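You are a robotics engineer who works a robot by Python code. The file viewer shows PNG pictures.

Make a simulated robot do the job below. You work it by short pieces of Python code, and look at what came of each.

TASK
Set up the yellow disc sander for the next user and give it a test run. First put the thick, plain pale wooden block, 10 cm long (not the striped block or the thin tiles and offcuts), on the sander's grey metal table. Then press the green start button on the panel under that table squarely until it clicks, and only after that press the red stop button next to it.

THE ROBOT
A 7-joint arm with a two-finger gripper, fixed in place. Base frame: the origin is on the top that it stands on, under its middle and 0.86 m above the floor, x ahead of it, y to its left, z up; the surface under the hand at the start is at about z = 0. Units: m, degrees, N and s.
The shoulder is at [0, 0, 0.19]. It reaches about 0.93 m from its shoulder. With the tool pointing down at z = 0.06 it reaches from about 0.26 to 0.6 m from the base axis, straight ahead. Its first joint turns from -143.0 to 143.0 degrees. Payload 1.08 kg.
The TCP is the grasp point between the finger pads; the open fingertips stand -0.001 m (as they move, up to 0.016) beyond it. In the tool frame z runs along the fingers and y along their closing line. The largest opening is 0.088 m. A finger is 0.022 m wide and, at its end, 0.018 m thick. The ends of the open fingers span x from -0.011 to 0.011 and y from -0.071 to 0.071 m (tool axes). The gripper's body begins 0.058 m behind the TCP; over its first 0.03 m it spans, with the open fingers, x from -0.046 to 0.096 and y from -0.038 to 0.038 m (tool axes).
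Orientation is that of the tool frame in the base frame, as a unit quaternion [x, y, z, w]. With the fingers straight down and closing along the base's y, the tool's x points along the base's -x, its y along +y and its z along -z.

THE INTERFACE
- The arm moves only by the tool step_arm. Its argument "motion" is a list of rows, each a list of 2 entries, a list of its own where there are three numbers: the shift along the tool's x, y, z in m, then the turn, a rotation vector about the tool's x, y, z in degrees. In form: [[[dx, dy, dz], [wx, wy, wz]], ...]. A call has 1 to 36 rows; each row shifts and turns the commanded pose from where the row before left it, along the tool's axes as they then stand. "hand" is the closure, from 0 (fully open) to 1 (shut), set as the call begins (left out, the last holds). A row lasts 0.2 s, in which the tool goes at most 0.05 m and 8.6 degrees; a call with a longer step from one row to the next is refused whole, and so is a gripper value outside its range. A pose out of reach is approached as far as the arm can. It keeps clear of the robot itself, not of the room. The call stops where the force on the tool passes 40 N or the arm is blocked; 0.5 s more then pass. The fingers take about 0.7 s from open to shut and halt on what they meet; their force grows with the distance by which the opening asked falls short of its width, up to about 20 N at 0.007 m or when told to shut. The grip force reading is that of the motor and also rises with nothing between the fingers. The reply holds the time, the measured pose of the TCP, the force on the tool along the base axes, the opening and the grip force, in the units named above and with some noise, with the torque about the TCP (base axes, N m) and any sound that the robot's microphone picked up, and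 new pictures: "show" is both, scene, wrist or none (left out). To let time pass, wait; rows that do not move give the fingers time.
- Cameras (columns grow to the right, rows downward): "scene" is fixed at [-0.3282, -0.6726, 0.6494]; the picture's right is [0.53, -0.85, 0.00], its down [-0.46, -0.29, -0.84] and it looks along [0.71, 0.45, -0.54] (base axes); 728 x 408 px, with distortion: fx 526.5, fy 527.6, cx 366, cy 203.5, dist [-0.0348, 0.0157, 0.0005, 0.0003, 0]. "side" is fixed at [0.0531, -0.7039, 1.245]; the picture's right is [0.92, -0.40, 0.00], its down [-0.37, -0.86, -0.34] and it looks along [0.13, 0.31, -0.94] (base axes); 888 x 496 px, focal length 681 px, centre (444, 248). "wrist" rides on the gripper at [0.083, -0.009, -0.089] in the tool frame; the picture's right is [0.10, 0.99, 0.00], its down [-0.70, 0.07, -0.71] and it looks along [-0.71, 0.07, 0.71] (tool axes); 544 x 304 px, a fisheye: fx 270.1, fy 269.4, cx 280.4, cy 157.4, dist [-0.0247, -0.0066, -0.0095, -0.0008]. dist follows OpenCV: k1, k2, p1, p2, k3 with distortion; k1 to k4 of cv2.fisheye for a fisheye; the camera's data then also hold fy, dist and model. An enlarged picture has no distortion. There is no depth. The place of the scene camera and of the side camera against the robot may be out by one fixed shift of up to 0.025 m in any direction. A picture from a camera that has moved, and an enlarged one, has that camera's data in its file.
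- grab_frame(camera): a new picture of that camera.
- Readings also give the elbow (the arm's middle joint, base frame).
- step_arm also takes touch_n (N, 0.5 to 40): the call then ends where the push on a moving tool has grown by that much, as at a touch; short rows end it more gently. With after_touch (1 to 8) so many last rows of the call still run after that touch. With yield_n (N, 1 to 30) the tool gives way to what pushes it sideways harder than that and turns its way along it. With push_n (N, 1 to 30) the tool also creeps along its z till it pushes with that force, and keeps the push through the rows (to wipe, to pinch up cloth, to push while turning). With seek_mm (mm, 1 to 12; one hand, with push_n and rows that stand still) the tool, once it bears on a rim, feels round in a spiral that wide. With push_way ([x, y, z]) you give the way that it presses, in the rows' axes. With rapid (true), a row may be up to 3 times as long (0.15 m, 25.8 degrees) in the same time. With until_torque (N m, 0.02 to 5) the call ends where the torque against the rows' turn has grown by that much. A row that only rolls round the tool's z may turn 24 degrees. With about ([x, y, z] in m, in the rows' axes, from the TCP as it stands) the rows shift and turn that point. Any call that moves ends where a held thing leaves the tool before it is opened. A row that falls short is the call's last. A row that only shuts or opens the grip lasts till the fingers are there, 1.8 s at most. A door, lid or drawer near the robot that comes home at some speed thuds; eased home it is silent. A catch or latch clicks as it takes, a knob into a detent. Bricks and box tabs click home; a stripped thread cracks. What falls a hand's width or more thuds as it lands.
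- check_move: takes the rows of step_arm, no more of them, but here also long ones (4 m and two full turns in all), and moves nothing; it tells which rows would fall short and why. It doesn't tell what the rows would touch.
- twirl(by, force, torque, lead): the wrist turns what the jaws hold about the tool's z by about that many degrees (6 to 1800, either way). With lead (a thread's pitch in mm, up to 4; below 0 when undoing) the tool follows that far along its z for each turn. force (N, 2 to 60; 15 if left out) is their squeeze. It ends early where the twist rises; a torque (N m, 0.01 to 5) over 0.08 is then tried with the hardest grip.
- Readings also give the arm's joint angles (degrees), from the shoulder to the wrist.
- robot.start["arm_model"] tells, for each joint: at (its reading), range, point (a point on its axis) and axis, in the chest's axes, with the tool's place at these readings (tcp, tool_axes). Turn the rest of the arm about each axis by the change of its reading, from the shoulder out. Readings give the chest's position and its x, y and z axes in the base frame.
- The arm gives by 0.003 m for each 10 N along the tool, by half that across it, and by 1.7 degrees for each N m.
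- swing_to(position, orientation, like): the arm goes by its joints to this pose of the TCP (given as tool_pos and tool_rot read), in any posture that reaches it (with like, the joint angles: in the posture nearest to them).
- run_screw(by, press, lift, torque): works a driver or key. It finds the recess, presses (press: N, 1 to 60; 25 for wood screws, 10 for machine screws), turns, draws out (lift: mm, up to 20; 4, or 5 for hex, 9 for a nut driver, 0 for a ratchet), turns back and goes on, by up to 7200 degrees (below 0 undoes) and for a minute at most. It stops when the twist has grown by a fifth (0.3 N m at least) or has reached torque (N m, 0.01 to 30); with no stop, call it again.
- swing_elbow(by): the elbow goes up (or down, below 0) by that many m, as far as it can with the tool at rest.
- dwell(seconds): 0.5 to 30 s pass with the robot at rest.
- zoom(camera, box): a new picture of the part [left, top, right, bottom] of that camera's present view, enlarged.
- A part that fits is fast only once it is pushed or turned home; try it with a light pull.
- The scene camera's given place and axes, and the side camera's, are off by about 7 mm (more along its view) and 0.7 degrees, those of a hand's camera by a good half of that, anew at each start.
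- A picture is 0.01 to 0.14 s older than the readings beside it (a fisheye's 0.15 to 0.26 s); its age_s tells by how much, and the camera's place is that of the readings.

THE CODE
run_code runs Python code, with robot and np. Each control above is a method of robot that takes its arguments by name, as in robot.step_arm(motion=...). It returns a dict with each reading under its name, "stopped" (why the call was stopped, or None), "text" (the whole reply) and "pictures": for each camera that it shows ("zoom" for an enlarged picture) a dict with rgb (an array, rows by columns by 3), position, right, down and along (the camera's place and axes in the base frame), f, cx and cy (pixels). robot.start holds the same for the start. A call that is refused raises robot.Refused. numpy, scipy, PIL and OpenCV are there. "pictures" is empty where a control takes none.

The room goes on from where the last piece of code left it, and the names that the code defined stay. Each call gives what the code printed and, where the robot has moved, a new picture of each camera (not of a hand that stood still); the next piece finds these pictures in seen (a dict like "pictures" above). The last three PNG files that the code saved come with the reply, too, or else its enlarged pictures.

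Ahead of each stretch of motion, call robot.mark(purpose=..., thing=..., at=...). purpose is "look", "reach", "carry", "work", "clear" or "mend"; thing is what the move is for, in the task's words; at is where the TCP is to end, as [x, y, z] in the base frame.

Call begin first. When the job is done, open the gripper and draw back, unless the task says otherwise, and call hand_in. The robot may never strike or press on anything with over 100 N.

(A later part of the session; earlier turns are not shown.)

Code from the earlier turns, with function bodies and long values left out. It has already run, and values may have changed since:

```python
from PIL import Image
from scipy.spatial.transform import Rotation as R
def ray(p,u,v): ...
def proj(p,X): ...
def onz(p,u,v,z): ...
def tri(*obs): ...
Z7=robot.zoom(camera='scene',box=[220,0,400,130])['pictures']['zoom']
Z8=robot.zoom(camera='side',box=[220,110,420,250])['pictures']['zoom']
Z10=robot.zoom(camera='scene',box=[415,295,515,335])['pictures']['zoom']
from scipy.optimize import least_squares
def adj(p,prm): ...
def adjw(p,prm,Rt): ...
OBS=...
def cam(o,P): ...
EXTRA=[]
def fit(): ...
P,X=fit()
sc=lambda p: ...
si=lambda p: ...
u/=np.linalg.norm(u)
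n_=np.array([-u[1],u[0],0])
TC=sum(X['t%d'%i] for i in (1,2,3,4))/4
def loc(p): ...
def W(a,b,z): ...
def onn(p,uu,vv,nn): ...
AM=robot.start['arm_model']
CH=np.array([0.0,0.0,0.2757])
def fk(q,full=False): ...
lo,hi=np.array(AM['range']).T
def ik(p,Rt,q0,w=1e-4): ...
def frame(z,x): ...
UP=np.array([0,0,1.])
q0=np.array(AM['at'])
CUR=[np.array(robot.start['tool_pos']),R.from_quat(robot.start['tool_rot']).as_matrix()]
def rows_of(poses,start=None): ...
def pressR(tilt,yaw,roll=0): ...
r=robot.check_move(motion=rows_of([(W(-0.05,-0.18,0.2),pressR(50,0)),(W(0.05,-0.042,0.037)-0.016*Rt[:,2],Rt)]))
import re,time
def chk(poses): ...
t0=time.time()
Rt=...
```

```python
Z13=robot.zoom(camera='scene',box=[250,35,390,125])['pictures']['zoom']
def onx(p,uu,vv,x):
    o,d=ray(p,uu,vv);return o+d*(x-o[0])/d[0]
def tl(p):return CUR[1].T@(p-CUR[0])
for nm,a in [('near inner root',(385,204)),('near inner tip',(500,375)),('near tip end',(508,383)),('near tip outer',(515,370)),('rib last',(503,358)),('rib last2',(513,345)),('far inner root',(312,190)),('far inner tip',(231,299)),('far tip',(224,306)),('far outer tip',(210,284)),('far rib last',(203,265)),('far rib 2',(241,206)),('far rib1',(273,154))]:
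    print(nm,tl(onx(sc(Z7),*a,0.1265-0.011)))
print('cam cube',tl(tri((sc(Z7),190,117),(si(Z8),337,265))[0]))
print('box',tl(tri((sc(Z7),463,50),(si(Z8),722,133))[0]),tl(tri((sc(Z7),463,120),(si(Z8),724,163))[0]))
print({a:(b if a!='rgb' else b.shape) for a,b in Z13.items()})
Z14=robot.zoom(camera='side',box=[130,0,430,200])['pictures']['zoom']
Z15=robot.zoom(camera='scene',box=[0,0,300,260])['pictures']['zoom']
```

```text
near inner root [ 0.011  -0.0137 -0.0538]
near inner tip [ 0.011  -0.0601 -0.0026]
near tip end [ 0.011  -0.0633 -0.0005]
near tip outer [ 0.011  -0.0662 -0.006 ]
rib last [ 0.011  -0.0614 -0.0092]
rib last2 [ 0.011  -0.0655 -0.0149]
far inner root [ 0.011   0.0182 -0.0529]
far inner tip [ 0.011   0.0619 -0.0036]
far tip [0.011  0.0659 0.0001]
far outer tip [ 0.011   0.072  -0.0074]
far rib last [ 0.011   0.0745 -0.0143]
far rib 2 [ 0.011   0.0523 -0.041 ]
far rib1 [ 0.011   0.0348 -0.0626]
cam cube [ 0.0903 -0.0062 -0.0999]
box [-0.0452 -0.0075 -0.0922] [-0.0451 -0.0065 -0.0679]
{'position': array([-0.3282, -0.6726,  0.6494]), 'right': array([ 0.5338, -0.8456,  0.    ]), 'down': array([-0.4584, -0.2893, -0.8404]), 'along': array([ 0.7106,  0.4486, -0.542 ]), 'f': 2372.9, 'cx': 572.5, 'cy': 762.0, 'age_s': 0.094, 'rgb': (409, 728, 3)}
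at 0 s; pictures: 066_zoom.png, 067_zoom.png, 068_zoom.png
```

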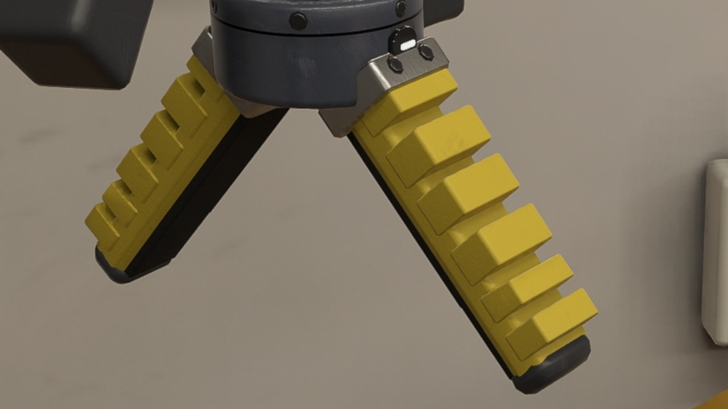

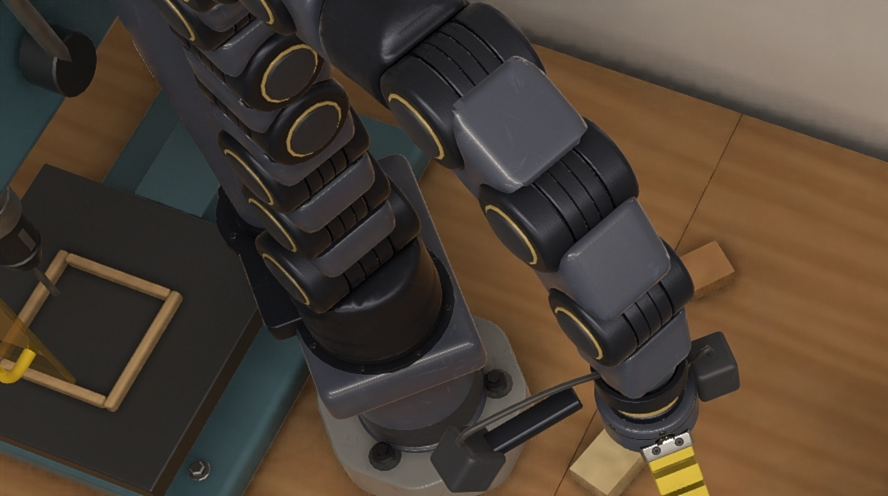

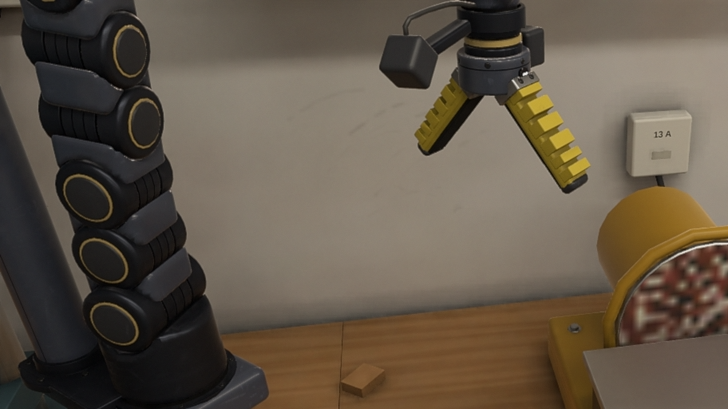

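```python
from scipy.interpolate import PchipInterpolator
from scipy.spatial.transform import Slerp, RotationSpline
LOG=[robot.start]
def path(wps,vp=0.035,vr=7.0,start=None,ease=2):
    pts=[tuple(start or CUR)]+list(wps)
    Pp=np.array([a for a,b in pts]);Rr=R.from_matrix(np.array([b for a,b in pts]))
    d=[max(np.linalg.norm(Pp[i+1]-Pp[i])/vp,np.degrees((Rr[i].inv()*Rr[i+1]).magnitude())/vr,1e-3) for i in range(len(pts)-1)]
    s=np.r_[0,np.cumsum(d)]
    B=np.c_[u,n_,UP];fl=PchipInterpolator(s,Pp@B);fp=lambda t:fl(t)@B.T;fr=Slerp(s,Rr)
    ss=np.linspace(0,s[-1],600);pp=fp(ss);rr=fr(ss)
    c=np.r_[0,np.cumsum(np.maximum(np.linalg.norm(np.diff(pp,axis=0),axis=1)/vp,np.degrees((rr[:-1].inv()*rr[1:]).magnitude())/vr))]
    N=1
    while True:
        w=np.array([min(1,(i+1)/(ease+1),(N-i)/(ease+1)) for i in range(N)])
        if w.sum()>=c[-1]:break
        N+=1
    t=np.clip(np.interp(np.cumsum(w)/w.sum()*c[-1],c,ss),0,s[-1])
    return [(fp(a),fr(a).as_matrix()) for a in t]
def meas(r):return [np.array(r['tool_pos']),R.from_quat(r['tool_rot']).as_matrix()]
def go(poses,**k):
    r=robot.step_arm(motion=rows_of(poses),**k);LOG.append(r)
    CUR[:]=meas(r) if r['stopped'] else list(poses[-1])
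    print(r['text']);print('loc',loc(np.array(r['tool_pos'])),'stopped',r['stopped'])
    return r
BC=sum(X['b%d'%i] for i in (1,2,3,4))/4
bd=X['b1']-X['b4']+X['b2']-X['b3'];bd[2]=0;bd/=np.linalg.norm(bd)
RG=frame(-UP,-bd);print(loc(BC),np.degrees(np.arctan2(bd[1],bd[0])))
G=BC.copy();G[2]=0.036
pre=W(-0.212,-0.062,0.125)
ps=path([(W(-0.218,-0.06,0.22),RG),(pre,RG)])
print(len(ps),chk(ps+[(G,RG),(pre,RG),(W(-0.21,-0.06,0.24),RG),(W(0,-0.005,0.24),RG),(W(0,-0.005,0.19),RG)]))
if chk(ps+[(G,RG)])=='every row is in reach':
    robot.mark(purpose='reach',thing='thick, plain pale wooden block',at=G.tolist())
    r=go(ps,hand=0.2)
```

```text
[-0.1824 -0.0567  0.0397] 43.92812033054539
11 every row is in reach
time_s: 2.7
tool_pos: [0.1265, -0.333, 0.1234]
tool_rot: [-0.374, 0.927, -0.002, -0.001]
contact_force: [-0.2, 0.3, 0.3]
ft_torque: [0.0, 0.02, 0.02]
grip_width: 0.0714
grip_force: 2.1
joint angles: [66.6, 11.6, 5.9, 29.8, -22.1, 9.0, -97.5]
elbow: [0.0806, -0.2715, 0.5048]
joints allow a turn about the tool's z of: [320.0, -100.0]
chest position: [0.0005, 0.0005, 0.2754]
chest axes: [[1.0, 0.0, 0.0], [0.0, 1.0, 0.0], [0.0, 0.0, 1.0]]
loc [-0.2117 -0.0624  0.1234] stopped None
at 3 s; pictures: scene, wrist, side
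```

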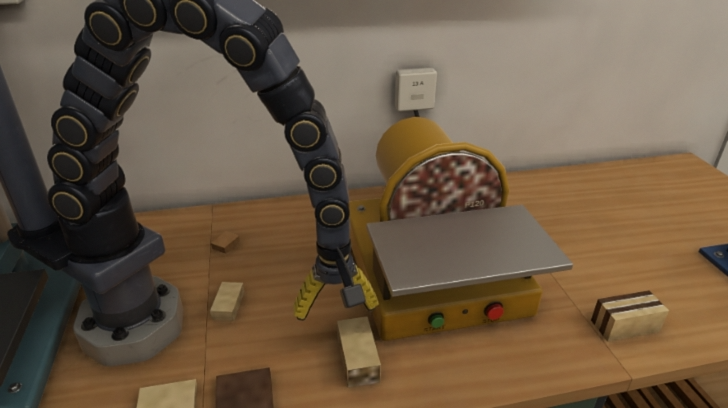

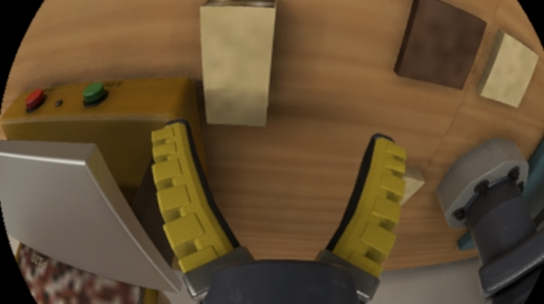

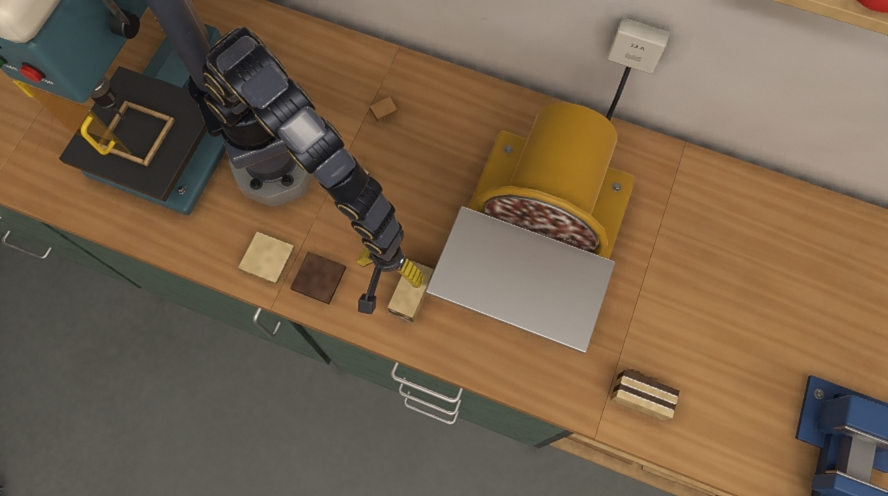

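```python
S1=dict(seen);R1=R.from_quat(r['tool_rot']);r1=r
Z16=robot.zoom(camera='wrist',box=[160,0,320,140])['pictures']['zoom']
Z17=robot.zoom(camera='wrist',box=[10,60,130,165])['pictures']['zoom']
Z18=robot.zoom(camera='scene',box=[250,230,450,390])['pictures']['zoom']
for p in (Z16,Z17,Z18):print({a:(b if a!='rgb' else b.shape) for a,b in p.items()})
print(proj(adjw(Z16,P[12:18],R1),[X['b%d'%i] for i in(1,2,3,4)]))
print(proj(adjw(Z17,P[12:18],R1),[W(-0.049,-0.043,0.038),W(0.051,-0.043,0.038),W(0.001,-0.032,0.0416),X['t4']]))
```

```text
{'position': array([ 0.0717, -0.3957,  0.2127]), 'right': array([-0.765 ,  0.644 , -0.0022]), 'down': array([0.4545, 0.5424, 0.7065]), 'along': array([ 0.4562,  0.5395, -0.7077]), 'f': 742.8, 'cx': 418.0, 'cy': 570.1, 'age_s': 0.213, 'rgb': (544, 544, 3)}
{'position': array([ 0.0717, -0.3957,  0.2127]), 'right': array([-0.765 ,  0.644 , -0.0022]), 'down': array([0.4545, 0.5424, 0.7065]), 'along': array([ 0.4562,  0.5395, -0.7077]), 'f': 247.9, 'cx': 531.5, 'cy': 531.5, 'age_s': 0.213, 'rgb': (544, 544, 3)}
{'position': array([-0.3282, -0.6726,  0.6494]), 'right': array([ 0.5338, -0.8456,  0.    ]), 'down': array([-0.4584, -0.2893, -0.8404]), 'along': array([ 0.7106,  0.4486, -0.542 ]), 'f': 1339.8, 'cx': 405.0, 'cy': -67.4, 'age_s': 0.052, 'rgb': (409, 728, 3)}
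[[376.6148 491.7056]
 [210.5621 479.0274]
 [160.3828  87.7855]
 [407.4655 113.3917]]
[[313.7858 454.0202]
 [172.1995 444.1474]
 [250.7889 464.7411]
 [306.6176 541.7412]]
at 3 s; pictures: 073_zoom.png, 074_zoom.png, 075_zoom.png
```

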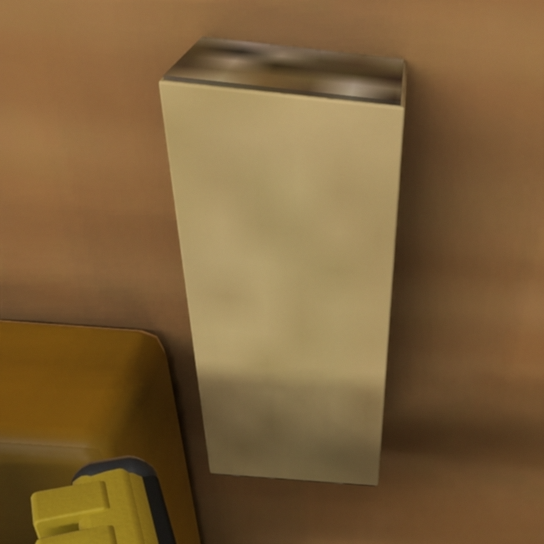

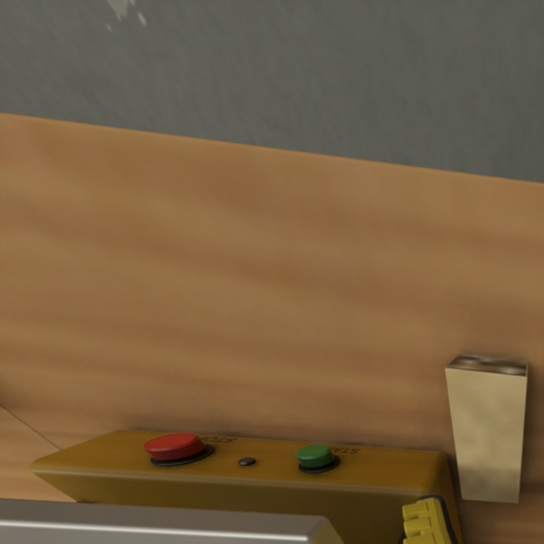

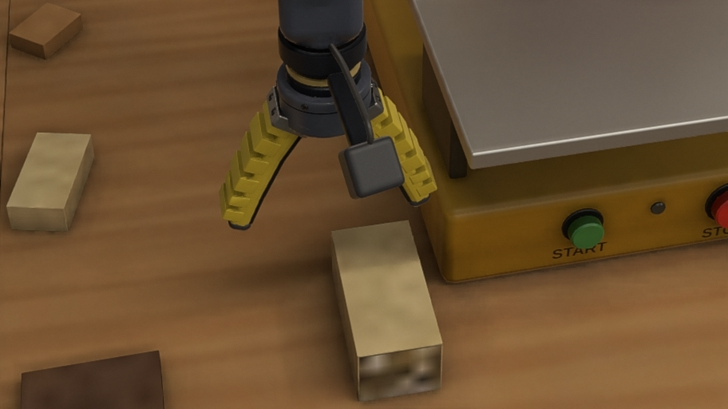

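```python
for nme,a in zip(['b1','b2','b3','b4','b3l'],[(379,485),(210,473),(160,81),(404,106),(201,38)]):OBS[nme].append(('w',Z16,*a,R1))
OBS['green']=[('sc',Z10,165,261),('w',Z17,313,450,R1)]
OBS['red']=[('sc',Z10,586,193),('w',Z17,173,441,R1)]
OBS['led']=[('sc',Z10,366,183),('w',Z17,246,460,R1)]
P,X=fit()
for n in X:print(n,loc(X[n]))
BC=sum(X['b%d'%i] for i in (1,2,3,4))/4
G=BC.copy();G[2]=0.029;print(loc(G))
g=loc(G)
ps=path([(W(g[0]-0.002,g[1],0.068),RG),(G,RG)],vp=0.018)
print([loc(a).round(3) for a,b in ps])
if np.linalg.norm(g[:2]-[-0.1824,-0.0567])<0.004:
    robot.mark(purpose='reach',thing='thick, plain pale wooden block',at=G.tolist())
    r=go(ps)
    if not r['stopped'] and np.linalg.norm(r['contact_force'])<4:
        r=go([ps[-1]],hand=1.0)
```

```text
cost 14.647184660417253 210
[[ 0.0004  0.0009  0.0025]
 [-0.0039  0.0019  0.0113]
 [ 0.0011 -0.0002 -0.0019]
 [-0.0001 -0.0001 -0.0016]
 [ 0.0025  0.0005 -0.0022]
 [-0.0017 -0.0008  0.0065]
 [ 0.0133  0.0061  0.0057]]
b1 [-0.2054 -0.0073  0.0387]
b2 [-0.1557 -0.0081  0.0387]
b3 [-0.1575 -0.1078  0.0387]
b4 [-0.2071 -0.1072  0.0387]
b3l [-0.1579 -0.1085 -0.0004]
t1 [-0.1371  0.0817  0.1578]
t2 [0.14   0.0808 0.1577]
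t3 [ 0.1404 -0.0824  0.1578]
t4 [-0.1367 -0.0829  0.1575]
bolt [-0.1093  0.2632  0.0686]
o1 [-0.3913  0.1481  0.0203]
o2 [-0.3535  0.1376  0.0215]
o3 [-0.3721  0.0672  0.0197]
o4 [-0.4098  0.078   0.0198]
s1 [-0.2138 -0.0683  0.4942]
s2 [-0.2053 -0.0596  0.4941]
tip [-0.1811 -0.0936  0.4279]
k1 [-0.5391  0.0246  0.0538]
k2 [-0.4852  0.1139  0.0541]
green [-0.0491 -0.0464  0.0394]
red [ 0.0512 -0.0452  0.0383]
led [ 0.001  -0.0373  0.0444]
[-0.1814 -0.0576  0.029 ]
[array([-0.208, -0.061,  0.121]), array([-0.201, -0.06 ,  0.111]), array([-0.192, -0.059,  0.097]), array([-0.186, -0.058,  0.081]), array([-0.183, -0.058,  0.064]), array([-0.182, -0.058,  0.046]), array([-0.181, -0.058,  0.035]), array([-0.181, -0.058,  0.029])]
time_s: 4.7
tool_pos: [0.1501, -0.3523, 0.0271]
tool_rot: [-0.374, 0.927, -0.002, -0.001]
contact_force: [-0.4, 0.3, -0.6]
ft_torque: [0.01, 0.0, 0.01]
grip_width: 0.0714
grip_force: 2.1
joint angles: [63.3, 18.2, 5.4, 27.2, -21.9, 5.7, -95.1]
elbow: [0.1199, -0.312, 0.4176]
joints allow a turn about the tool's z of: [320.0, -100.0]
chest position: [0.0005, 0.0005, 0.2754]
chest axes: [[1.0, 0.0, 0.0], [0.0, 1.0, 0.0], [0.0, 0.0, 1.0]]
loc [-0.1814 -0.0594  0.0271] stopped None
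time_s: 5.8
tool_pos: [0.1503, -0.3522, 0.0271]
tool_rot: [-0.374, 0.927, -0.002, 0.0]
contact_force: [1.1, 0.1, 0.1]
mean force: [-0.14, 0.07, 0.15]
ft_torque: [-0.03, 0.0, -0.02]
grip_width: 0.0492
grip_force: 18.4
joint angles: [63.3, 18.2, 5.4, 27.2, -21.9, 5.7, -95.1]
elbow: [0.1199, -0.312, 0.4176]
joints allow a turn about the tool's z of: [320.0, -100.0]
chest position: [0.0005, 0.0005, 0.2754]
chest axes: [[1.0, 0.0, 0.0], [0.0, 1.0, 0.0], [0.0, 0.0, 1.0]]
loc [-0.1813 -0.0592  0.0271] stopped None
at 6 s; pictures: scene, wrist, side
```

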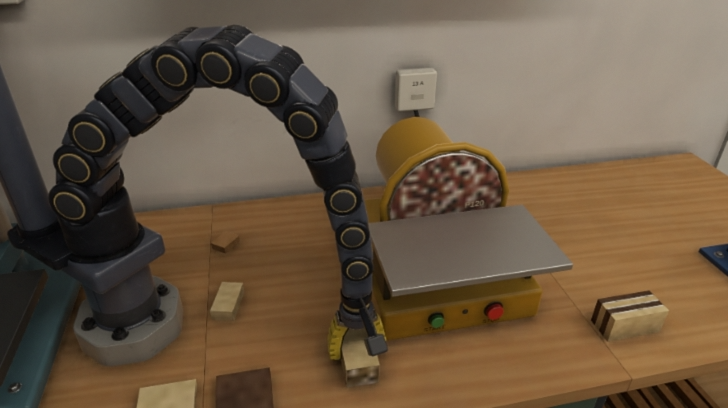

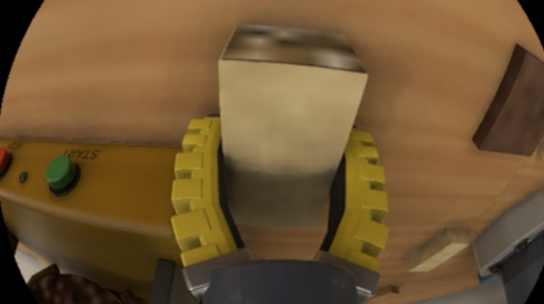

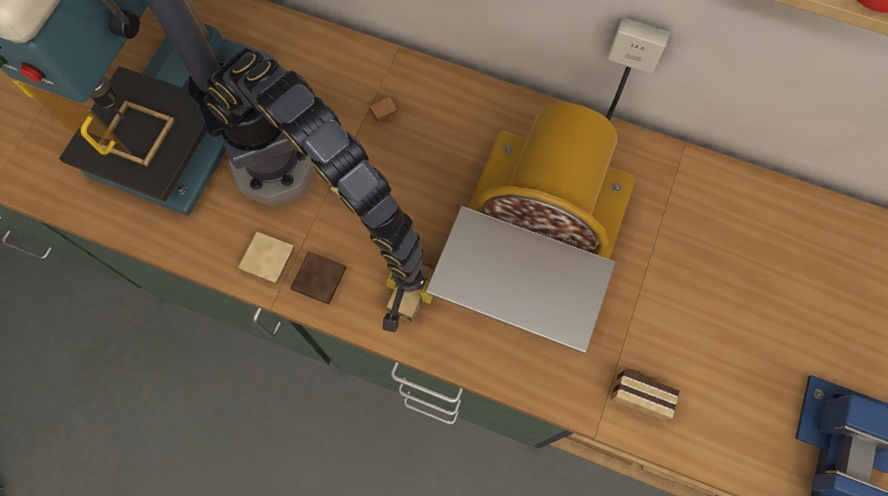

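```python
S2=dict(seen);R2=R.from_quat(r['tool_rot']);r2=r
Z19=robot.zoom(camera='wrist',box=[30,140,100,205])['pictures']['zoom']
print({a:(b if a!='rgb' else b.shape) for a,b in Z19.items()})
Image.fromarray(Z19['rgb']).save('a.png')
Image.fromarray(S2['wrist']['rgb'][130:210,0:110]).resize((880,640),Image.BICUBIC).save('b.png')
PL=W(0.0,-0.006,0.158+0.029)
ps=path([(W(-0.186,-0.058,0.05),RG),(W(-0.206,-0.058,0.10),RG),(W(-0.206,-0.056,0.175),RG),(W(-0.17,-0.048,0.222),RG),(W(-0.09,-0.027,0.235),RG),(W(-0.015,-0.009,0.22),RG),(PL+UP*0.009,RG)],vp=0.03)
print([loc(a).round(3) for a,b in ps]);tx=chk(ps+[(PL,RG)]);print(tx)
if tx=='every row is in reach':
    robot.mark(purpose='carry',thing='thick, plain pale wooden block',at=PL.tolist())
    r=go(ps)
```

```text
{'position': array([ 0.0971, -0.4141,  0.1175]), 'right': array([-0.7627,  0.6469, -0.0024]), 'down': array([0.4558, 0.54  , 0.7075]), 'along': array([ 0.4589,  0.5385, -0.7068]), 'f': 816.1, 'cx': 1200.9, 'cy': 198.2, 'age_s': 0.22, 'rgb': (544, 544, 3)}
[array([-0.183, -0.058,  0.038]), array([-0.188, -0.058,  0.057]), array([-0.202, -0.058,  0.083]), array([-0.206, -0.058,  0.111]), array([-0.206, -0.057,  0.14 ]), array([-0.206, -0.056,  0.169]), array([-0.198, -0.054,  0.196]), array([-0.179, -0.05 ,  0.217]), array([-0.153, -0.044,  0.227]), array([-0.125, -0.036,  0.232]), array([-0.097, -0.029,  0.235]), array([-0.069, -0.022,  0.234]), array([-0.042, -0.015,  0.229]), array([-0.015, -0.009,  0.22 ]), array([-0.004, -0.007,  0.205]), array([-0.   , -0.006,  0.196])]
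every row is in reach
time_s: 9.3
tool_pos: [0.3174, -0.4439, 0.1953]
tool_rot: [-0.374, 0.927, -0.002, 0.0]
contact_force: [1.1, -0.1, -1.6]
ft_torque: [-0.02, 0.0, -0.02]
grip_width: 0.0492
grip_force: 18.9
joint angles: [43.3, 20.4, 7.9, 9.7, -7.8, 26.4, -99.7]
elbow: [0.217, -0.295, 0.4729]
joints allow a turn about the tool's z of: [280.0, -70.0]
chest position: [0.0005, 0.0005, 0.2754]
chest axes: [[1.0, 0.0, 0.0], [0.0, 1.0, 0.0], [0.0, 0.0, 1.0]]
loc [ 0.0017 -0.0061  0.1953] stopped None
at 9 s; pictures: scene, wrist, side, a.png, b.png
```

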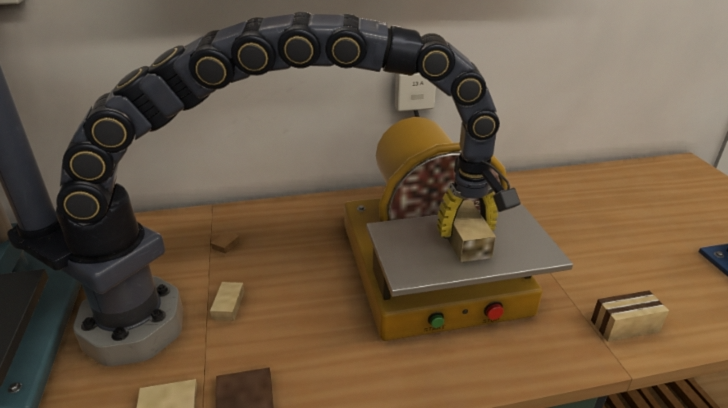

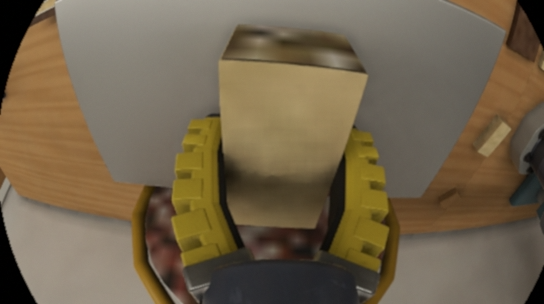

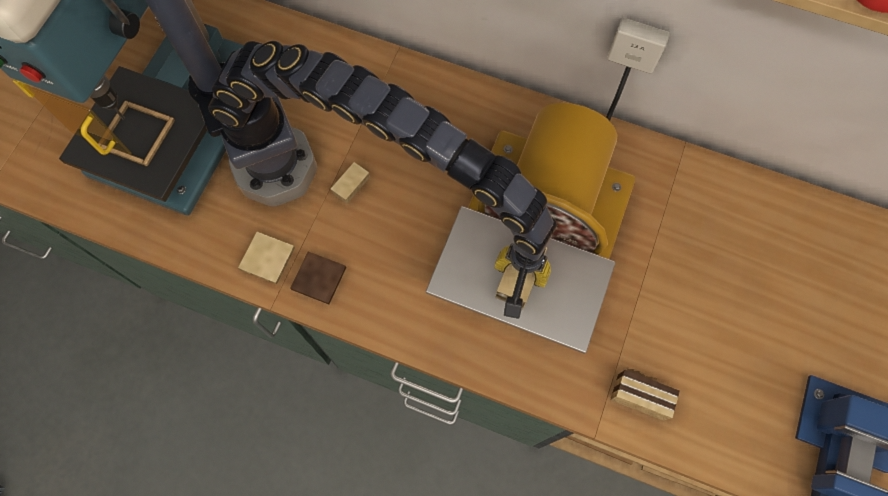

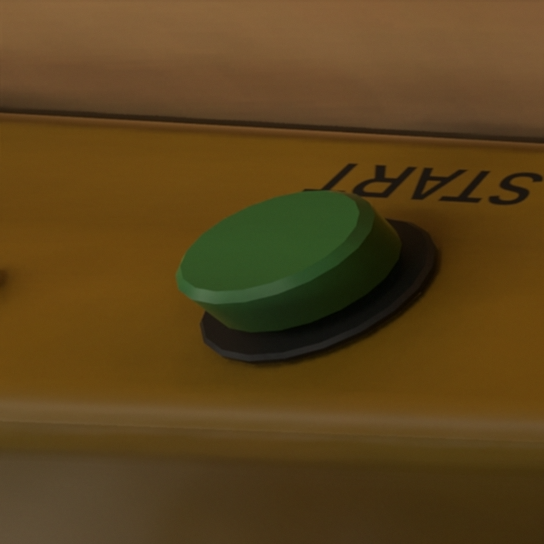

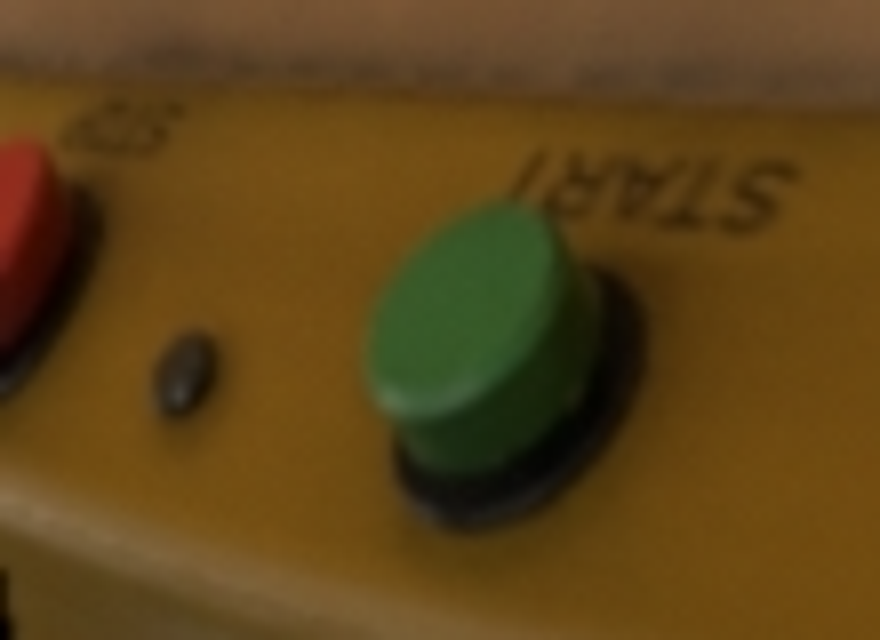

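```python
S3=dict(seen);r3=r
p0=CUR[0].copy()
ps=[(p0-UP*d,RG) for d in (0.004,0.007,0.009,0.0105,0.012,0.0135)]
r=go(ps,touch_n=3)
```

```text
time_s: 10.7
tool_pos: [0.3168, -0.4431, 0.1881]
tool_rot: [-0.374, 0.927, -0.001, 0.0]
contact_force: [-0.2, 0.7, 1.3]
ft_torque: [-0.02, -0.01, 0.0]
grip_width: 0.0492
grip_force: 18.2
joint angles: [43.3, 20.5, 8.0, 9.9, -7.8, 25.9, -99.7]
elbow: [0.2169, -0.2956, 0.4705]
joints allow a turn about the tool's z of: [280.0, -70.0]
chest position: [0.0005, 0.0005, 0.2754]
chest axes: [[1.0, 0.0, 0.0], [0.0, 1.0, 0.0], [0.0, 0.0, 1.0]]
stopped in row 4: the force on the tool changed by as much as was asked; the commanded pose now lies on the row's line, as far along as the tool got
loc [ 0.0008 -0.006   0.1881] stopped stopped in row 4: the force on the tool changed by as much as was asked; the commanded pose now lies on the row's line, as far along as the tool got
at 11 s; pictures: scene, wrist, side
```

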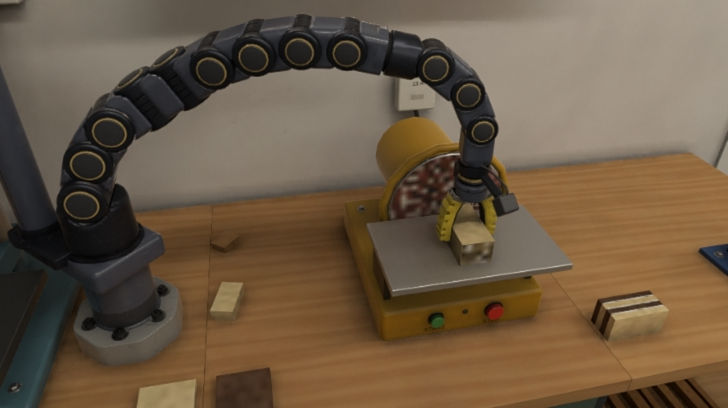

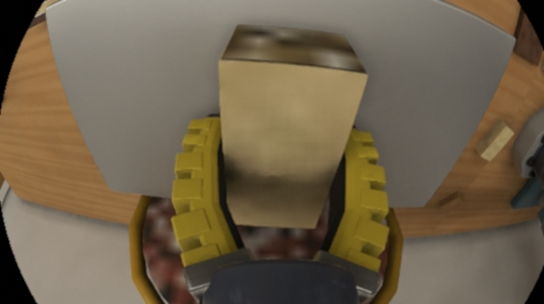

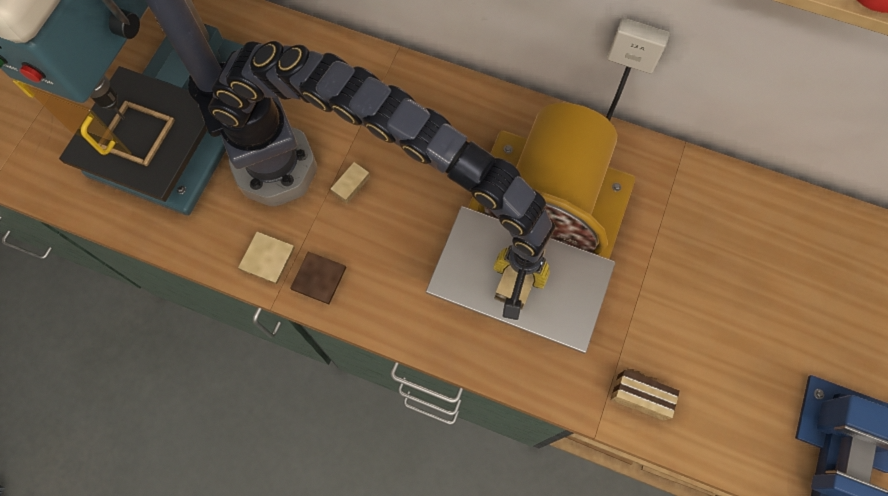

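```python
S4=dict(seen);r4=r
OBS['green'].append(('w',Z19,270,242,R2))
OBS['led'].append(('w',S2['wrist'],184/8,130+372/8,R2))
EXTRA.append(lambda X:[(X['t4'][2]-0.160)/0.001])
P,X=fit()
for n in ('t1','t2','t3','t4','green','red','led','b1'):print(n,loc(X[n]))
def rot(ax,deg):
    c,s=np.cos(np.radians(deg)),np.sin(np.radians(deg))
    return {'x':np.array([[1,0,0],[0,c,-s],[0,s,c]]),'y':np.array([[c,0,s],[0,1,0],[-s,0,c]]),'z':np.array([[c,-s,0],[s,c,0],[0,0,1]])}[ax]
def fk(q,full=False):
    Rm=rot('z',-q[0]);p=np.array([0,0,0.2757]);pts=[]
    for ax,a,L in [('y',q[1],.056)]*3+[('x',q[2],.056)]*2+[('y',q[3],.056)]*4+[('z',q[4],.054)]+[('y',q[5],.056)]*2+[('y',q[5],.06),('z',q[6],.115)]:
        pts.append(p);Rm=Rm@rot(ax,a);p=p+Rm[:,2]*L
    return (p,Rm,np.array(pts)) if full else (p,Rm)
for rr in LOG:
    p,Rm=fk(rr['joint angles']);m=meas(rr);print(p-m[0],np.degrees(R.from_matrix(Rm.T@m[1]).as_rotvec()))
```

```text
cost 20.6971934578794 217
[[ 0.0015  0.0004  0.0029]
 [-0.0039 -0.0004  0.0123]
 [ 0.      0.0002 -0.0025]
 [-0.0005 -0.0017 -0.0007]
 [ 0.0038 -0.0015 -0.0023]
 [-0.001  -0.0052  0.006 ]
 [ 0.0136  0.0054  0.0034]]
t1 [-0.1358  0.0799  0.1596]
t2 [0.1402 0.0795 0.1595]
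t3 [ 0.1407 -0.0832  0.1596]
t4 [-0.1354 -0.0843  0.1593]
green [-0.049  -0.0486  0.0432]
red [ 0.052  -0.046   0.0401]
led [ 0.0018 -0.0377  0.0463]
b1 [-0.2035 -0.0085  0.0404]
[ 0.0005 -0.0004  0.001 ] [-0.4441  0.2393  0.0338]
[-0.0012  0.0003  0.0008] [ 0.1129 -0.0258  0.0219]
[0.0007 0.0011 0.0013] [0.0313 0.052  0.0159]
[0.0005 0.001  0.0013] [ 0.0742 -0.0543  0.016 ]
[-0.0011  0.0022 -0.0005] [ 0.2594 -0.031   0.0036]
[-0.0002  0.0002  0.0011] [-0.2432 -0.0911 -0.065 ]
at 11 s; pictures: none, as the robot has not moved
```

```python
Bm=np.c_[u,n_,UP]
def locs(p):
    q=(np.atleast_2d(p)-TC)@Bm;q[:,2]+=TC[2];return q
BOX={'table':([-0.139,-0.085,0.146],[0.141,0.082,0.161]),'base':([-0.137,-0.034,0],[0.139,0.3,0.066]),'block':([-0.026,-0.057,0.16],[0.028,0.047,0.201]),'disc':([-0.125,0.075,0.06],[0.125,0.3,0.31]),'bench':([-1,-0.183,-0.05],[1,0.4,0.0]),'post':([-0.125,0.0,0.06],[0.125,0.09,0.15])}
def dbox(pl,b):
    d=np.maximum(np.maximum(np.array(b[0])-pl,pl-np.array(b[1])),0);return np.linalg.norm(d,axis=1)
HS=np.array([[0,0,-0.068,0.03],[0,0.025,-0.064,0.014],[0,-0.025,-0.064,0.014],[0,0,-0.095,0.027],[0.092,-0.009,-0.099,0.025],[0.06,-0.005,-0.1,0.012],[-0.034,0,-0.08,0.018]])
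def clear(q):
    p,Rm,pts=fk(q,True)
    rad=np.array([.045]*9+[.036,.04,.038,.036,.028])
    mid=(pts[1:]+pts[:-1])/2
    A=locs(np.r_[pts,mid]);ra=np.r_[rad,(rad[1:]+rad[:-1])/2]
    H=locs(p+HS[:,:3]@Rm.T)
    da={k:(dbox(A,b)-ra).min() for k,b in BOX.items()};dh={k:(dbox(H,b)-HS[:,3]).min() for k,b in BOX.items()}
    ka=min(da,key=da.get);kh=min(dh,key=dh.get)
    return ka,round(da[ka],3),kh,round(dh[kh],3)
def err(q,p,Rt):
    a,b=fk(q);return np.r_[p-a,R.from_matrix(Rt@b.T).as_rotvec()]
def jac(q):
    a,b=fk(q);J=np.zeros((6,7))
    for i in range(7):
        d=np.zeros(7);d[i]=1e-3;J[:,i]=-err(q+d,a,b)/1e-3
    return J
def track(q,poses,w):
    q=np.array(q,float);out=[]
    for p,Rt in poses:
        for it in range(12):
            e=err(q,p,Rt)
            if np.linalg.norm(e)<2e-4:break
            e*=min(1,0.01/max(np.linalg.norm(e[:3]),1e-9),0.04/max(np.linalg.norm(e[3:]),1e-9))
            J=jac(q)*w;q=np.clip(q+w*(J.T@np.linalg.solve(J@J.T+1e-8*np.eye(6),e)),lo,hi)
        out.append((q.copy(),np.linalg.norm(err(q,p,Rt))))
    return out
st=meas(robot.start)
pa=path([(W(-0.218,-0.06,0.22),RG),(pre,RG)],start=st)
pb=path([(W(g[0]-0.002,g[1],0.068),RG),(G,RG)],vp=0.018,start=pa[-1])
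pc=path([(W(-0.186,-0.058,0.05),RG),(W(-0.206,-0.058,0.10),RG),(W(-0.206,-0.056,0.175),RG),(W(-0.17,-0.048,0.222),RG),(W(-0.09,-0.027,0.235),RG),(W(-0.015,-0.009,0.22),RG),(PL+UP*0.009,RG)],vp=0.03,start=pb[-1])
mult=np.array([1,3,2,4,1,3,1.])
for nm,w in (('1',np.ones(7)),('sqrt',mult**-.5),('inv',1/mult)):
    print(nm,[track(a['joint angles'],pp,w)[-1][0].round(1) for a,pp in((robot.start,pa),(r1,pb),(r2,pc))])
print(r1['joint angles'],r2['joint angles'],r3['joint angles'])
def ik3(p,Rt,j3,q0):
    idx=[0,1,3,4,5,6]
    def mk(v):q=np.zeros(7);q[idx]=v;q[2]=j3;return q
    s=least_squares(lambda v:err(mk(v),p,Rt)*[1,1,1,.2,.2,.2],np.array(q0,float)[idx],bounds=(lo[idx],hi[idx]),x_scale=1/mult[idx],max_nfev=60);return mk(s.x),np.linalg.norm(s.fun)
for nm,uu,L in(('g',-0.049,[(15,15),(20,15),(20,20),(25,15)]),('r',0.051,[(20,35),(25,35),(30,30),(30,35)])):
    for tilt,yaw in L:
        Rt=pressR(tilt,yaw,-90)
        for j3 in(-30,-20,-10,0,10):
            q,e=ik3(W(uu,-0.055,0.041)-0.016*Rt[:,2],Rt,j3,[75,30,0,10,90,20,-60])
            print(nm,tilt,yaw,q.round(1),round(e,4),clear(q))
```

```text
1 [array([  66.9,   11.6,    5.1,   29.7,  -18.6,    9. , -100. ]), array([ 63.3,  18.2,   5.3,  27.2, -20.9,   5.8, -95.9]), array([  42.1,   20.5,    8.8,    9.4,   -8.5,   26.6, -100.1])]
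sqrt [array([  66.9,   11.6,    5. ,   29.7,  -18.4,    9. , -100.1]), array([ 63.3,  18.2,   5.4,  27.2, -21.2,   5.8, -95.7]), array([ 44.4,  20.4,   7.2,   9.7,  -7. ,  26.4, -99.7])]
inv [array([ 66.8,  11.6,   5.2,  29.7, -19.1,   9. , -99.6]), array([ 63.2,  18.2,   5.6,  27.2, -21.8,   5.8, -95.3]), array([ 48.2,  20.4,   4.5,  10. ,  -4.5,  26.3, -99.2])]
[66.6, 11.6, 5.9, 29.8, -22.1, 9.0, -97.5] [63.3, 18.2, 5.4, 27.2, -21.9, 5.7, -95.1] [43.3, 20.4, 7.9, 9.7, -7.8, 26.4, -99.7]
g 15 15 [135.2  37.  -30.    4.3  50.5  26.4 -27.2] 0.0517 ('table', np.float64(0.047), 'table', np.float64(0.023))
g 15 15 [119.6  37.  -20.    2.9  54.1  30.  -30.2] 0.0267 ('bench', np.float64(0.063), 'bench', np.float64(0.037))
g 15 15 [104.1  37.  -10.    2.   58.1  33.1 -32.8] 0.0101 ('bench', np.float64(0.053), 'bench', np.float64(0.029))
g 15 15 [ 88.8  37.    0.    1.5  62.3  35.6 -35.4] 0.0026 ('bench', np.float64(0.048), 'bench', np.float64(0.025))
g 15 15 [ 73.6  37.   10.    1.8  66.   37.4 -38.2] 0.0047 ('bench', np.float64(0.05), 'bench', np.float64(0.026))
g 20 15 [134.1  37.  -30.    3.5  46.7  26.6 -24.5] 0.0429 ('table', np.float64(0.046), 'table', np.float64(0.023))
g 20 15 [118.5  37.  -20.    2.1  50.6  30.2 -27.5] 0.0181 ('table', np.float64(0.065), 'table', np.float64(0.038))
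g 20 15 [103.1  37.  -10.    1.1  55.   33.2 -30.2] 0.0018 ('bench', np.float64(0.059), 'bench', np.float64(0.032))
g 20 15 [ 87.8  35.3   0.    3.2  58.4  34.2 -37.4] 0.0 ('bench', np.float64(0.058), 'bench', np.float64(0.031))
g 20 15 [ 72.8  35.9  10.    2.5  61.3  36.4 -38.9] 0.0 ('bench', np.float64(0.058), 'bench', np.float64(0.031))
g 20 20 [134.8  37.  -30.    4.1  49.1  25.6 -24.9] 0.0327 ('table', np.float64(0.05), 'table', np.float64(0.028))
g 20 20 [119.2  37.  -20.    2.7  52.8  29.2 -27.9] 0.0078 ('bench', np.float64(0.062), 'bench', np.float64(0.035))
g 20 20 [103.4  34.6 -10.    5.2  59.1  30.5 -36.8] 0.0 ('bench', np.float64(0.058), 'bench', np.float64(0.031))
g 20 20 [ 88.3  33.2   0.    7.   60.   31.6 -43.2] 0.0 ('bench', np.float64(0.058), 'bench', np.float64(0.031))
g 20 20 [ 73.5  33.6  10.    6.4  59.8  33.7 -44.7] 0.0 ('bench', np.float64(0.058), 'bench', np.float64(0.031))
g 25 15 [132.8  37.  -30.    2.8  42.7  26.9 -21.7] 0.0345 ('table', np.float64(0.044), 'table', np.float64(0.022))
g 25 15 [117.3  37.  -20.    1.3  47.   30.4 -24.8] 0.0099 ('table', np.float64(0.063), 'table', np.float64(0.037))
g 25 15 [101.7  34.9 -10.    3.3  53.2  31.6 -32.6] 0.0 ('bench', np.float64(0.068), 'bench', np.float64(0.038))
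g 25 15 [ 86.6  33.3   0.    5.4  54.7  32.4 -39.9] 0.0 ('bench', np.float64(0.068), 'bench', np.float64(0.038))
g 25 15 [ 71.9  33.8  10.    4.7  55.2  34.5 -41.8] 0.0 ('bench', np.float64(0.068), 'bench', np.float64(0.038))
r 20 35 [127.5  37.  -30.    4.1  56.9  18.3 -18.7] 0.0473 ('table', np.float64(0.026), 'base', np.float64(0.009))
r 20 35 [112.5  37.  -20.    2.6  61.1  22.1 -21.4] 0.0219 ('table', np.float64(0.047), 'base', np.float64(0.02))
r 20 35 [ 97.5  37.  -10.    1.6  65.7  25.4 -23.2] 0.0054 ('bench', np.float64(0.061), 'base', np.float64(0.031))
r 20 35 [ 82.4  36.4   0.    2.1  71.   27.7 -26.8] 0.0 ('bench', np.float64(0.058), 'bench', np.float64(0.031))
r 20 35 [ 67.3  37.   10.    1.4  75.7  29.8 -27. ] 0.0007 ('bench', np.float64(0.058), 'bench', np.float64(0.031))
r 25 35 [126.4  37.  -30.    3.2  50.5  18.5 -12.9] 0.0411 ('table', np.float64(0.023), 'base', np.float64(0.013))
r 25 35 [111.4  37.  -20.    1.7  55.3  22.4 -16. ] 0.0158 ('table', np.float64(0.043), 'base', np.float64(0.024))
r 25 35 [ 96.5  36.9 -10.    0.7  60.7  25.5 -18.5] 0.0 ('table', np.float64(0.056), 'base', np.float64(0.034))
r 25 35 [ 81.4  34.6   0.    3.8  67.2  26.4 -27.4] 0.0 ('table', np.float64(0.056), 'base', np.float64(0.034))
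r 25 35 [ 66.4  35.3  10.    3.   70.   28.7 -27.6] 0.0 ('table', np.float64(0.056), 'base', np.float64(0.034))
r 30 30 [125.   37.  -30.    2.   42.1  20.   -7.9] 0.0461 ('table', np.float64(0.016), 'table', np.float64(0.013))
r 30 30 [110.   37.  -20.    0.3  47.7  23.7 -11.3] 0.0215 ('table', np.float64(0.035), 'table', np.float64(0.023))
r 30 30 [ 95.2  37.  -10.   -0.9  53.6  26.8 -13.8] 0.0059 ('table', np.float64(0.047), 'table', np.float64(0.03))
r 30 30 [ 80.5  36.6   0.   -0.8  59.7  28.8 -17.3] 0.0 ('table', np.float64(0.051), 'table', np.float64(0.032))
r 30 30 [ 65.7  37.   10.   -1.   65.4  30.5 -19.2] 0.0018 ('table', np.float64(0.05), 'table', np.float64(0.031))
r 30 35 [125.1  37.  -30.    2.4  43.9  19.   -7.1] 0.0355 ('table', np.float64(0.019), 'table', np.float64(0.017))
r 30 35 [110.2  37.  -20.    0.7  49.4  22.7 -10.5] 0.0106 ('table', np.float64(0.038), 'table', np.float64(0.027))
r 30 35 [ 95.1  34.9 -10.    2.6  58.7  24.3 -18.7] 0.0 ('table', np.float64(0.046), 'table', np.float64(0.03))
r 30 35 [ 80.2  33.2   0.    5.   63.3  25.3 -26.4] 0.0 ('table', np.float64(0.046), 'table', np.float64(0.03))
r 30 35 [ 65.4  33.8  10.    4.2  64.5  27.4 -27.3] 0.0 ('table', np.float64(0.046), 'table', np.float64(0.03))
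at 11 s; pictures: none, as the robot has not moved
```

```python
RGr=pressR(20,20,-90);RRd=pressR(25,36,-90)
def sl(A,B,t):return Slerp([0,1],R.from_matrix([A,B]))(t).as_matrix()
wj=mult**-.25
c0=loc(CUR[0])
up=path([(W(c0[0],c0[1]-0.002,0.21),RG),(W(c0[0]-0.003,c0[1]-0.025,0.24),RG)],vp=0.03,ease=1)
preG=W(-0.049,-0.066,0.041)-0.016*RGr[:,2]
def steer(tilt,yaw,t):
    A=sl(RG,RGr,t);z=pressR(tilt,yaw)[:,2];return frame(z,A[:,0])
wps=[(W(-0.03,-0.115,0.225),steer(75,35,0.2)),(W(-0.06,-0.148,0.15),steer(57,35,0.45)),(W(-0.066,-0.125,0.075),steer(36,28,0.75)),(preG,RGr)]
tr=path(wps,vp=0.03,vr=6.5,start=up[-1])
for (p,Rm),(q,e) in zip(up+tr,track(r4['joint angles'],up+tr,wj)):
    print(loc(p).round(3),q.round(0),round(e,4),*clear(q),'tip',min(dbox(locs(p+0.01*Rm[:,2]),b)[0] for b in BOX.values()).round(3))
print(len(up+tr),chk(up+tr))
print(chk(up+tr+[(preG+0.03*n_,RGr),(preG,RGr),(W(0.051,-0.066,0.041)-0.016*RRd[:,2],RRd),(W(0.051,-0.036,0.041)-0.016*RRd[:,2],RRd)]))
```

```text
[ 0.001 -0.006  0.198] [  43.   20.    8.    9.   -8.   27. -100.] 0.0002 disc 0.053 disc 0.029 tip 0.0
[ 0.001 -0.011  0.218] [  44.   20.    8.    9.   -8.   28. -100.] 0.0 disc 0.061 disc 0.034 tip 0.007
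[-0.001 -0.023  0.234] [  45.   20.    8.    8.   -8.   29. -102.] 0.0 disc 0.077 disc 0.046 tip 0.023
[-0.002 -0.031  0.24 ] [  45.   20.    8.    7.   -8.   30. -103.] 0.0 disc 0.087 disc 0.055 tip 0.029
[-0.005 -0.04   0.24 ] [  46.   20.    9.    8.   -8.   30. -103.] 0.0 disc 0.098 disc 0.066 tip 0.029
[-0.01  -0.058  0.239] [  46.   20.   10.    8.   -7.   29. -103.] 0.0002 disc 0.119 block 0.076 tip 0.028
[-0.017 -0.083  0.235] [  47.   20.   13.    8.   -5.   29. -103.] 0.0002 block 0.125 block 0.077 tip 0.035
[-0.024 -0.103  0.23 ] [  48.   20.   15.    8.   -4.   28. -103.] 0.0001 block 0.128 block 0.082 tip 0.048
[-0.031 -0.116  0.224] [  49.   19.   17.    8.   -2.   28. -102.] 0.0001 block 0.132 block 0.087 tip 0.059
[-0.038 -0.126  0.214] [  49.   20.   19.    8.    1.   28. -100.] 0.0001 block 0.133 block 0.089 tip 0.058
[-0.045 -0.135  0.2  ] [ 49.  20.  21.   8.   3.  28. -99.] 0.0002 block 0.133 block 0.091 tip 0.055
[-0.052 -0.142  0.182] [ 50.  21.  23.   9.   6.  27. -99.] 0.0 table 0.131 table 0.086 tip 0.054
[-0.057 -0.146  0.165] [ 50.  21.  24.   9.   9.  27. -98.] 0.0 table 0.122 table 0.079 tip 0.057
[-0.06  -0.148  0.15 ] [ 50.  22.  26.   9.  13.  27. -96.] 0.0 table 0.115 table 0.073 tip 0.059
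[-0.061 -0.147  0.138] [ 51.  24.  26.   8.  18.  28. -93.] 0.0 table 0.11 table 0.069 tip 0.06
[-0.063 -0.145  0.125] [ 52.  25.  25.   8.  23.  29. -90.] 0.0002 table 0.106 table 0.065 tip 0.062
[-0.064 -0.142  0.113] [ 53.  26.  25.   7.  28.  30. -86.] 0.0001 table 0.102 table 0.062 tip 0.065
[-0.065 -0.139  0.102] [ 54.  27.  25.   7.  32.  31. -83.] 0.0001 table 0.099 table 0.06 tip 0.07
[-0.065 -0.134  0.092] [ 55.  28.  24.   7.  36.  31. -79.] 0.0001 table 0.097 table 0.059 tip 0.075
[-0.066 -0.13   0.082] [ 57.  29.  23.   7.  40.  31. -76.] 0.0001 table 0.096 table 0.057 tip 0.076
[-0.066 -0.125  0.074] [ 58.  30.  23.   7.  44.  32. -72.] 0.0001 table 0.094 table 0.056 tip 0.069
[-0.065 -0.118  0.067] [ 60.  31.  21.   6.  48.  33. -66.] 0.0 table 0.094 table 0.057 tip 0.062
[-0.064 -0.111  0.061] [ 62.  32.  19.   6.  51.  34. -60.] 0.0 bench 0.092 bench 0.054 tip 0.056
[-0.061 -0.101  0.055] [ 65.  33.  17.   5.  55.  35. -54.] 0.0 bench 0.08 bench 0.048 tip 0.051
[-0.058 -0.091  0.05 ] [ 67.  34.  16.   5.  59.  35. -48.] 0.0 bench 0.068 bench 0.039 tip 0.046
[-0.055 -0.084  0.048] [ 68.  35.  14.   4.  61.  36. -44.] 0.0 bench 0.061 bench 0.033 tip 0.041
[-0.054 -0.08   0.046] [ 69.  35.  14.   4.  62.  36. -42.] 0.0 bench 0.058 bench 0.031 tip 0.037
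27 every row is in reach
every row is in reach
at 11 s; pictures: scene, wrist, side
```

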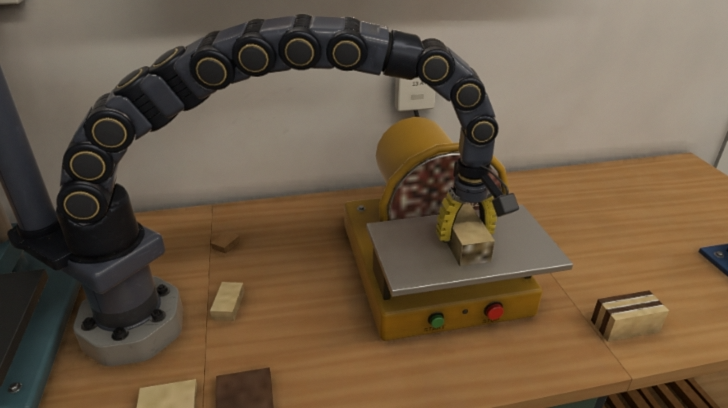

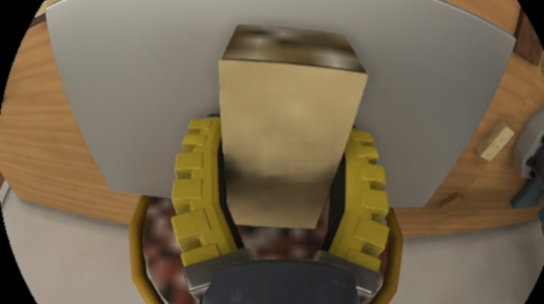

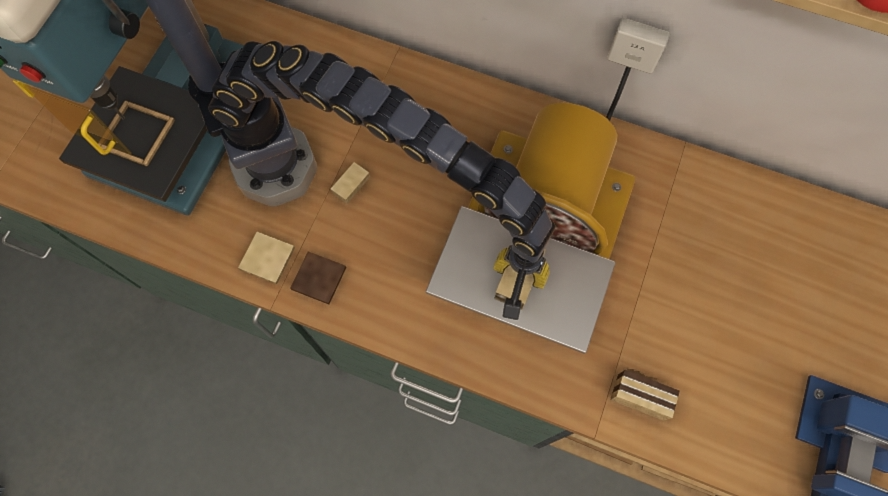

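```python
robot.mark(purpose='clear',thing='thick, plain pale wooden block',at=up[-1][0].tolist())
CUR[1]=RG
r=go([tuple(CUR)],hand=0.2)
assert r['grip_width']>0.062
r=go(up)
assert not r['stopped']
robot.mark(purpose='reach',thing='green start button',at=preG.tolist())
r=go(tr,hand=1.0)
```

```text
time_s: 11.3
tool_pos: [0.3168, -0.443, 0.1881]
tool_rot: [-0.374, 0.927, -0.001, 0.0]
contact_force: [-0.7, -0.3, 0.1]
mean force: [-0.22, -0.13, 0.24]
ft_torque: [-0.02, 0.04, 0.02]
grip_width: 0.0714
grip_force: 2.2
joint angles: [43.3, 20.5, 8.0, 9.9, -7.8, 25.9, -99.7]
elbow: [0.2169, -0.2956, 0.4705]
joints allow a turn about the tool's z of: [280.0, -70.0]
chest position: [0.0005, 0.0005, 0.2754]
chest axes: [[1.0, 0.0, 0.0], [0.0, 1.0, 0.0], [0.0, 0.0, 1.0]]
loc [ 0.0007 -0.0059  0.1881] stopped None
time_s: 12.5
tool_pos: [0.2966, -0.4586, 0.2409]
tool_rot: [-0.374, 0.927, -0.002, 0.0]
contact_force: [-0.1, 1.4, 0.4]
ft_torque: [-0.03, 0.04, 0.0]
grip_width: 0.0714
grip_force: 1.9
joint angles: [44.7, 19.9, 8.3, 7.6, -8.4, 29.6, -103.0]
elbow: [0.2019, -0.298, 0.495]
joints allow a turn about the tool's z of: [280.0, -70.0]
chest position: [0.0005, 0.0005, 0.2754]
chest axes: [[1.0, 0.0, 0.0], [0.0, 1.0, 0.0], [0.0, 0.0, 1.0]]
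loc [-0.0026 -0.0312  0.2409] stopped None
time_s: 17.5
tool_pos: [0.2252, -0.4564, 0.0461]
tool_rot: [0.439, 0.692, 0.485, 0.306]
contact_force: [1.2, 0.0, 0.0]
ft_torque: [0.0, 0.04, 0.01]
grip_width: 0.0
grip_force: 10.9
joint angles: [79.4, 34.0, 6.6, 5.5, 59.7, 33.7, -42.4]
elbow: [0.0156, -0.3985, 0.2429]
joints allow a turn about the tool's z of: [210.0, -140.0]
chest position: [0.0005, 0.0005, 0.2754]
chest axes: [[1.0, 0.0, 0.0], [0.0, 1.0, 0.0], [0.0, 0.0, 1.0]]
loc [-0.0547 -0.0801  0.0461] stopped None
at 18 s; pictures: scene, wrist, side
```

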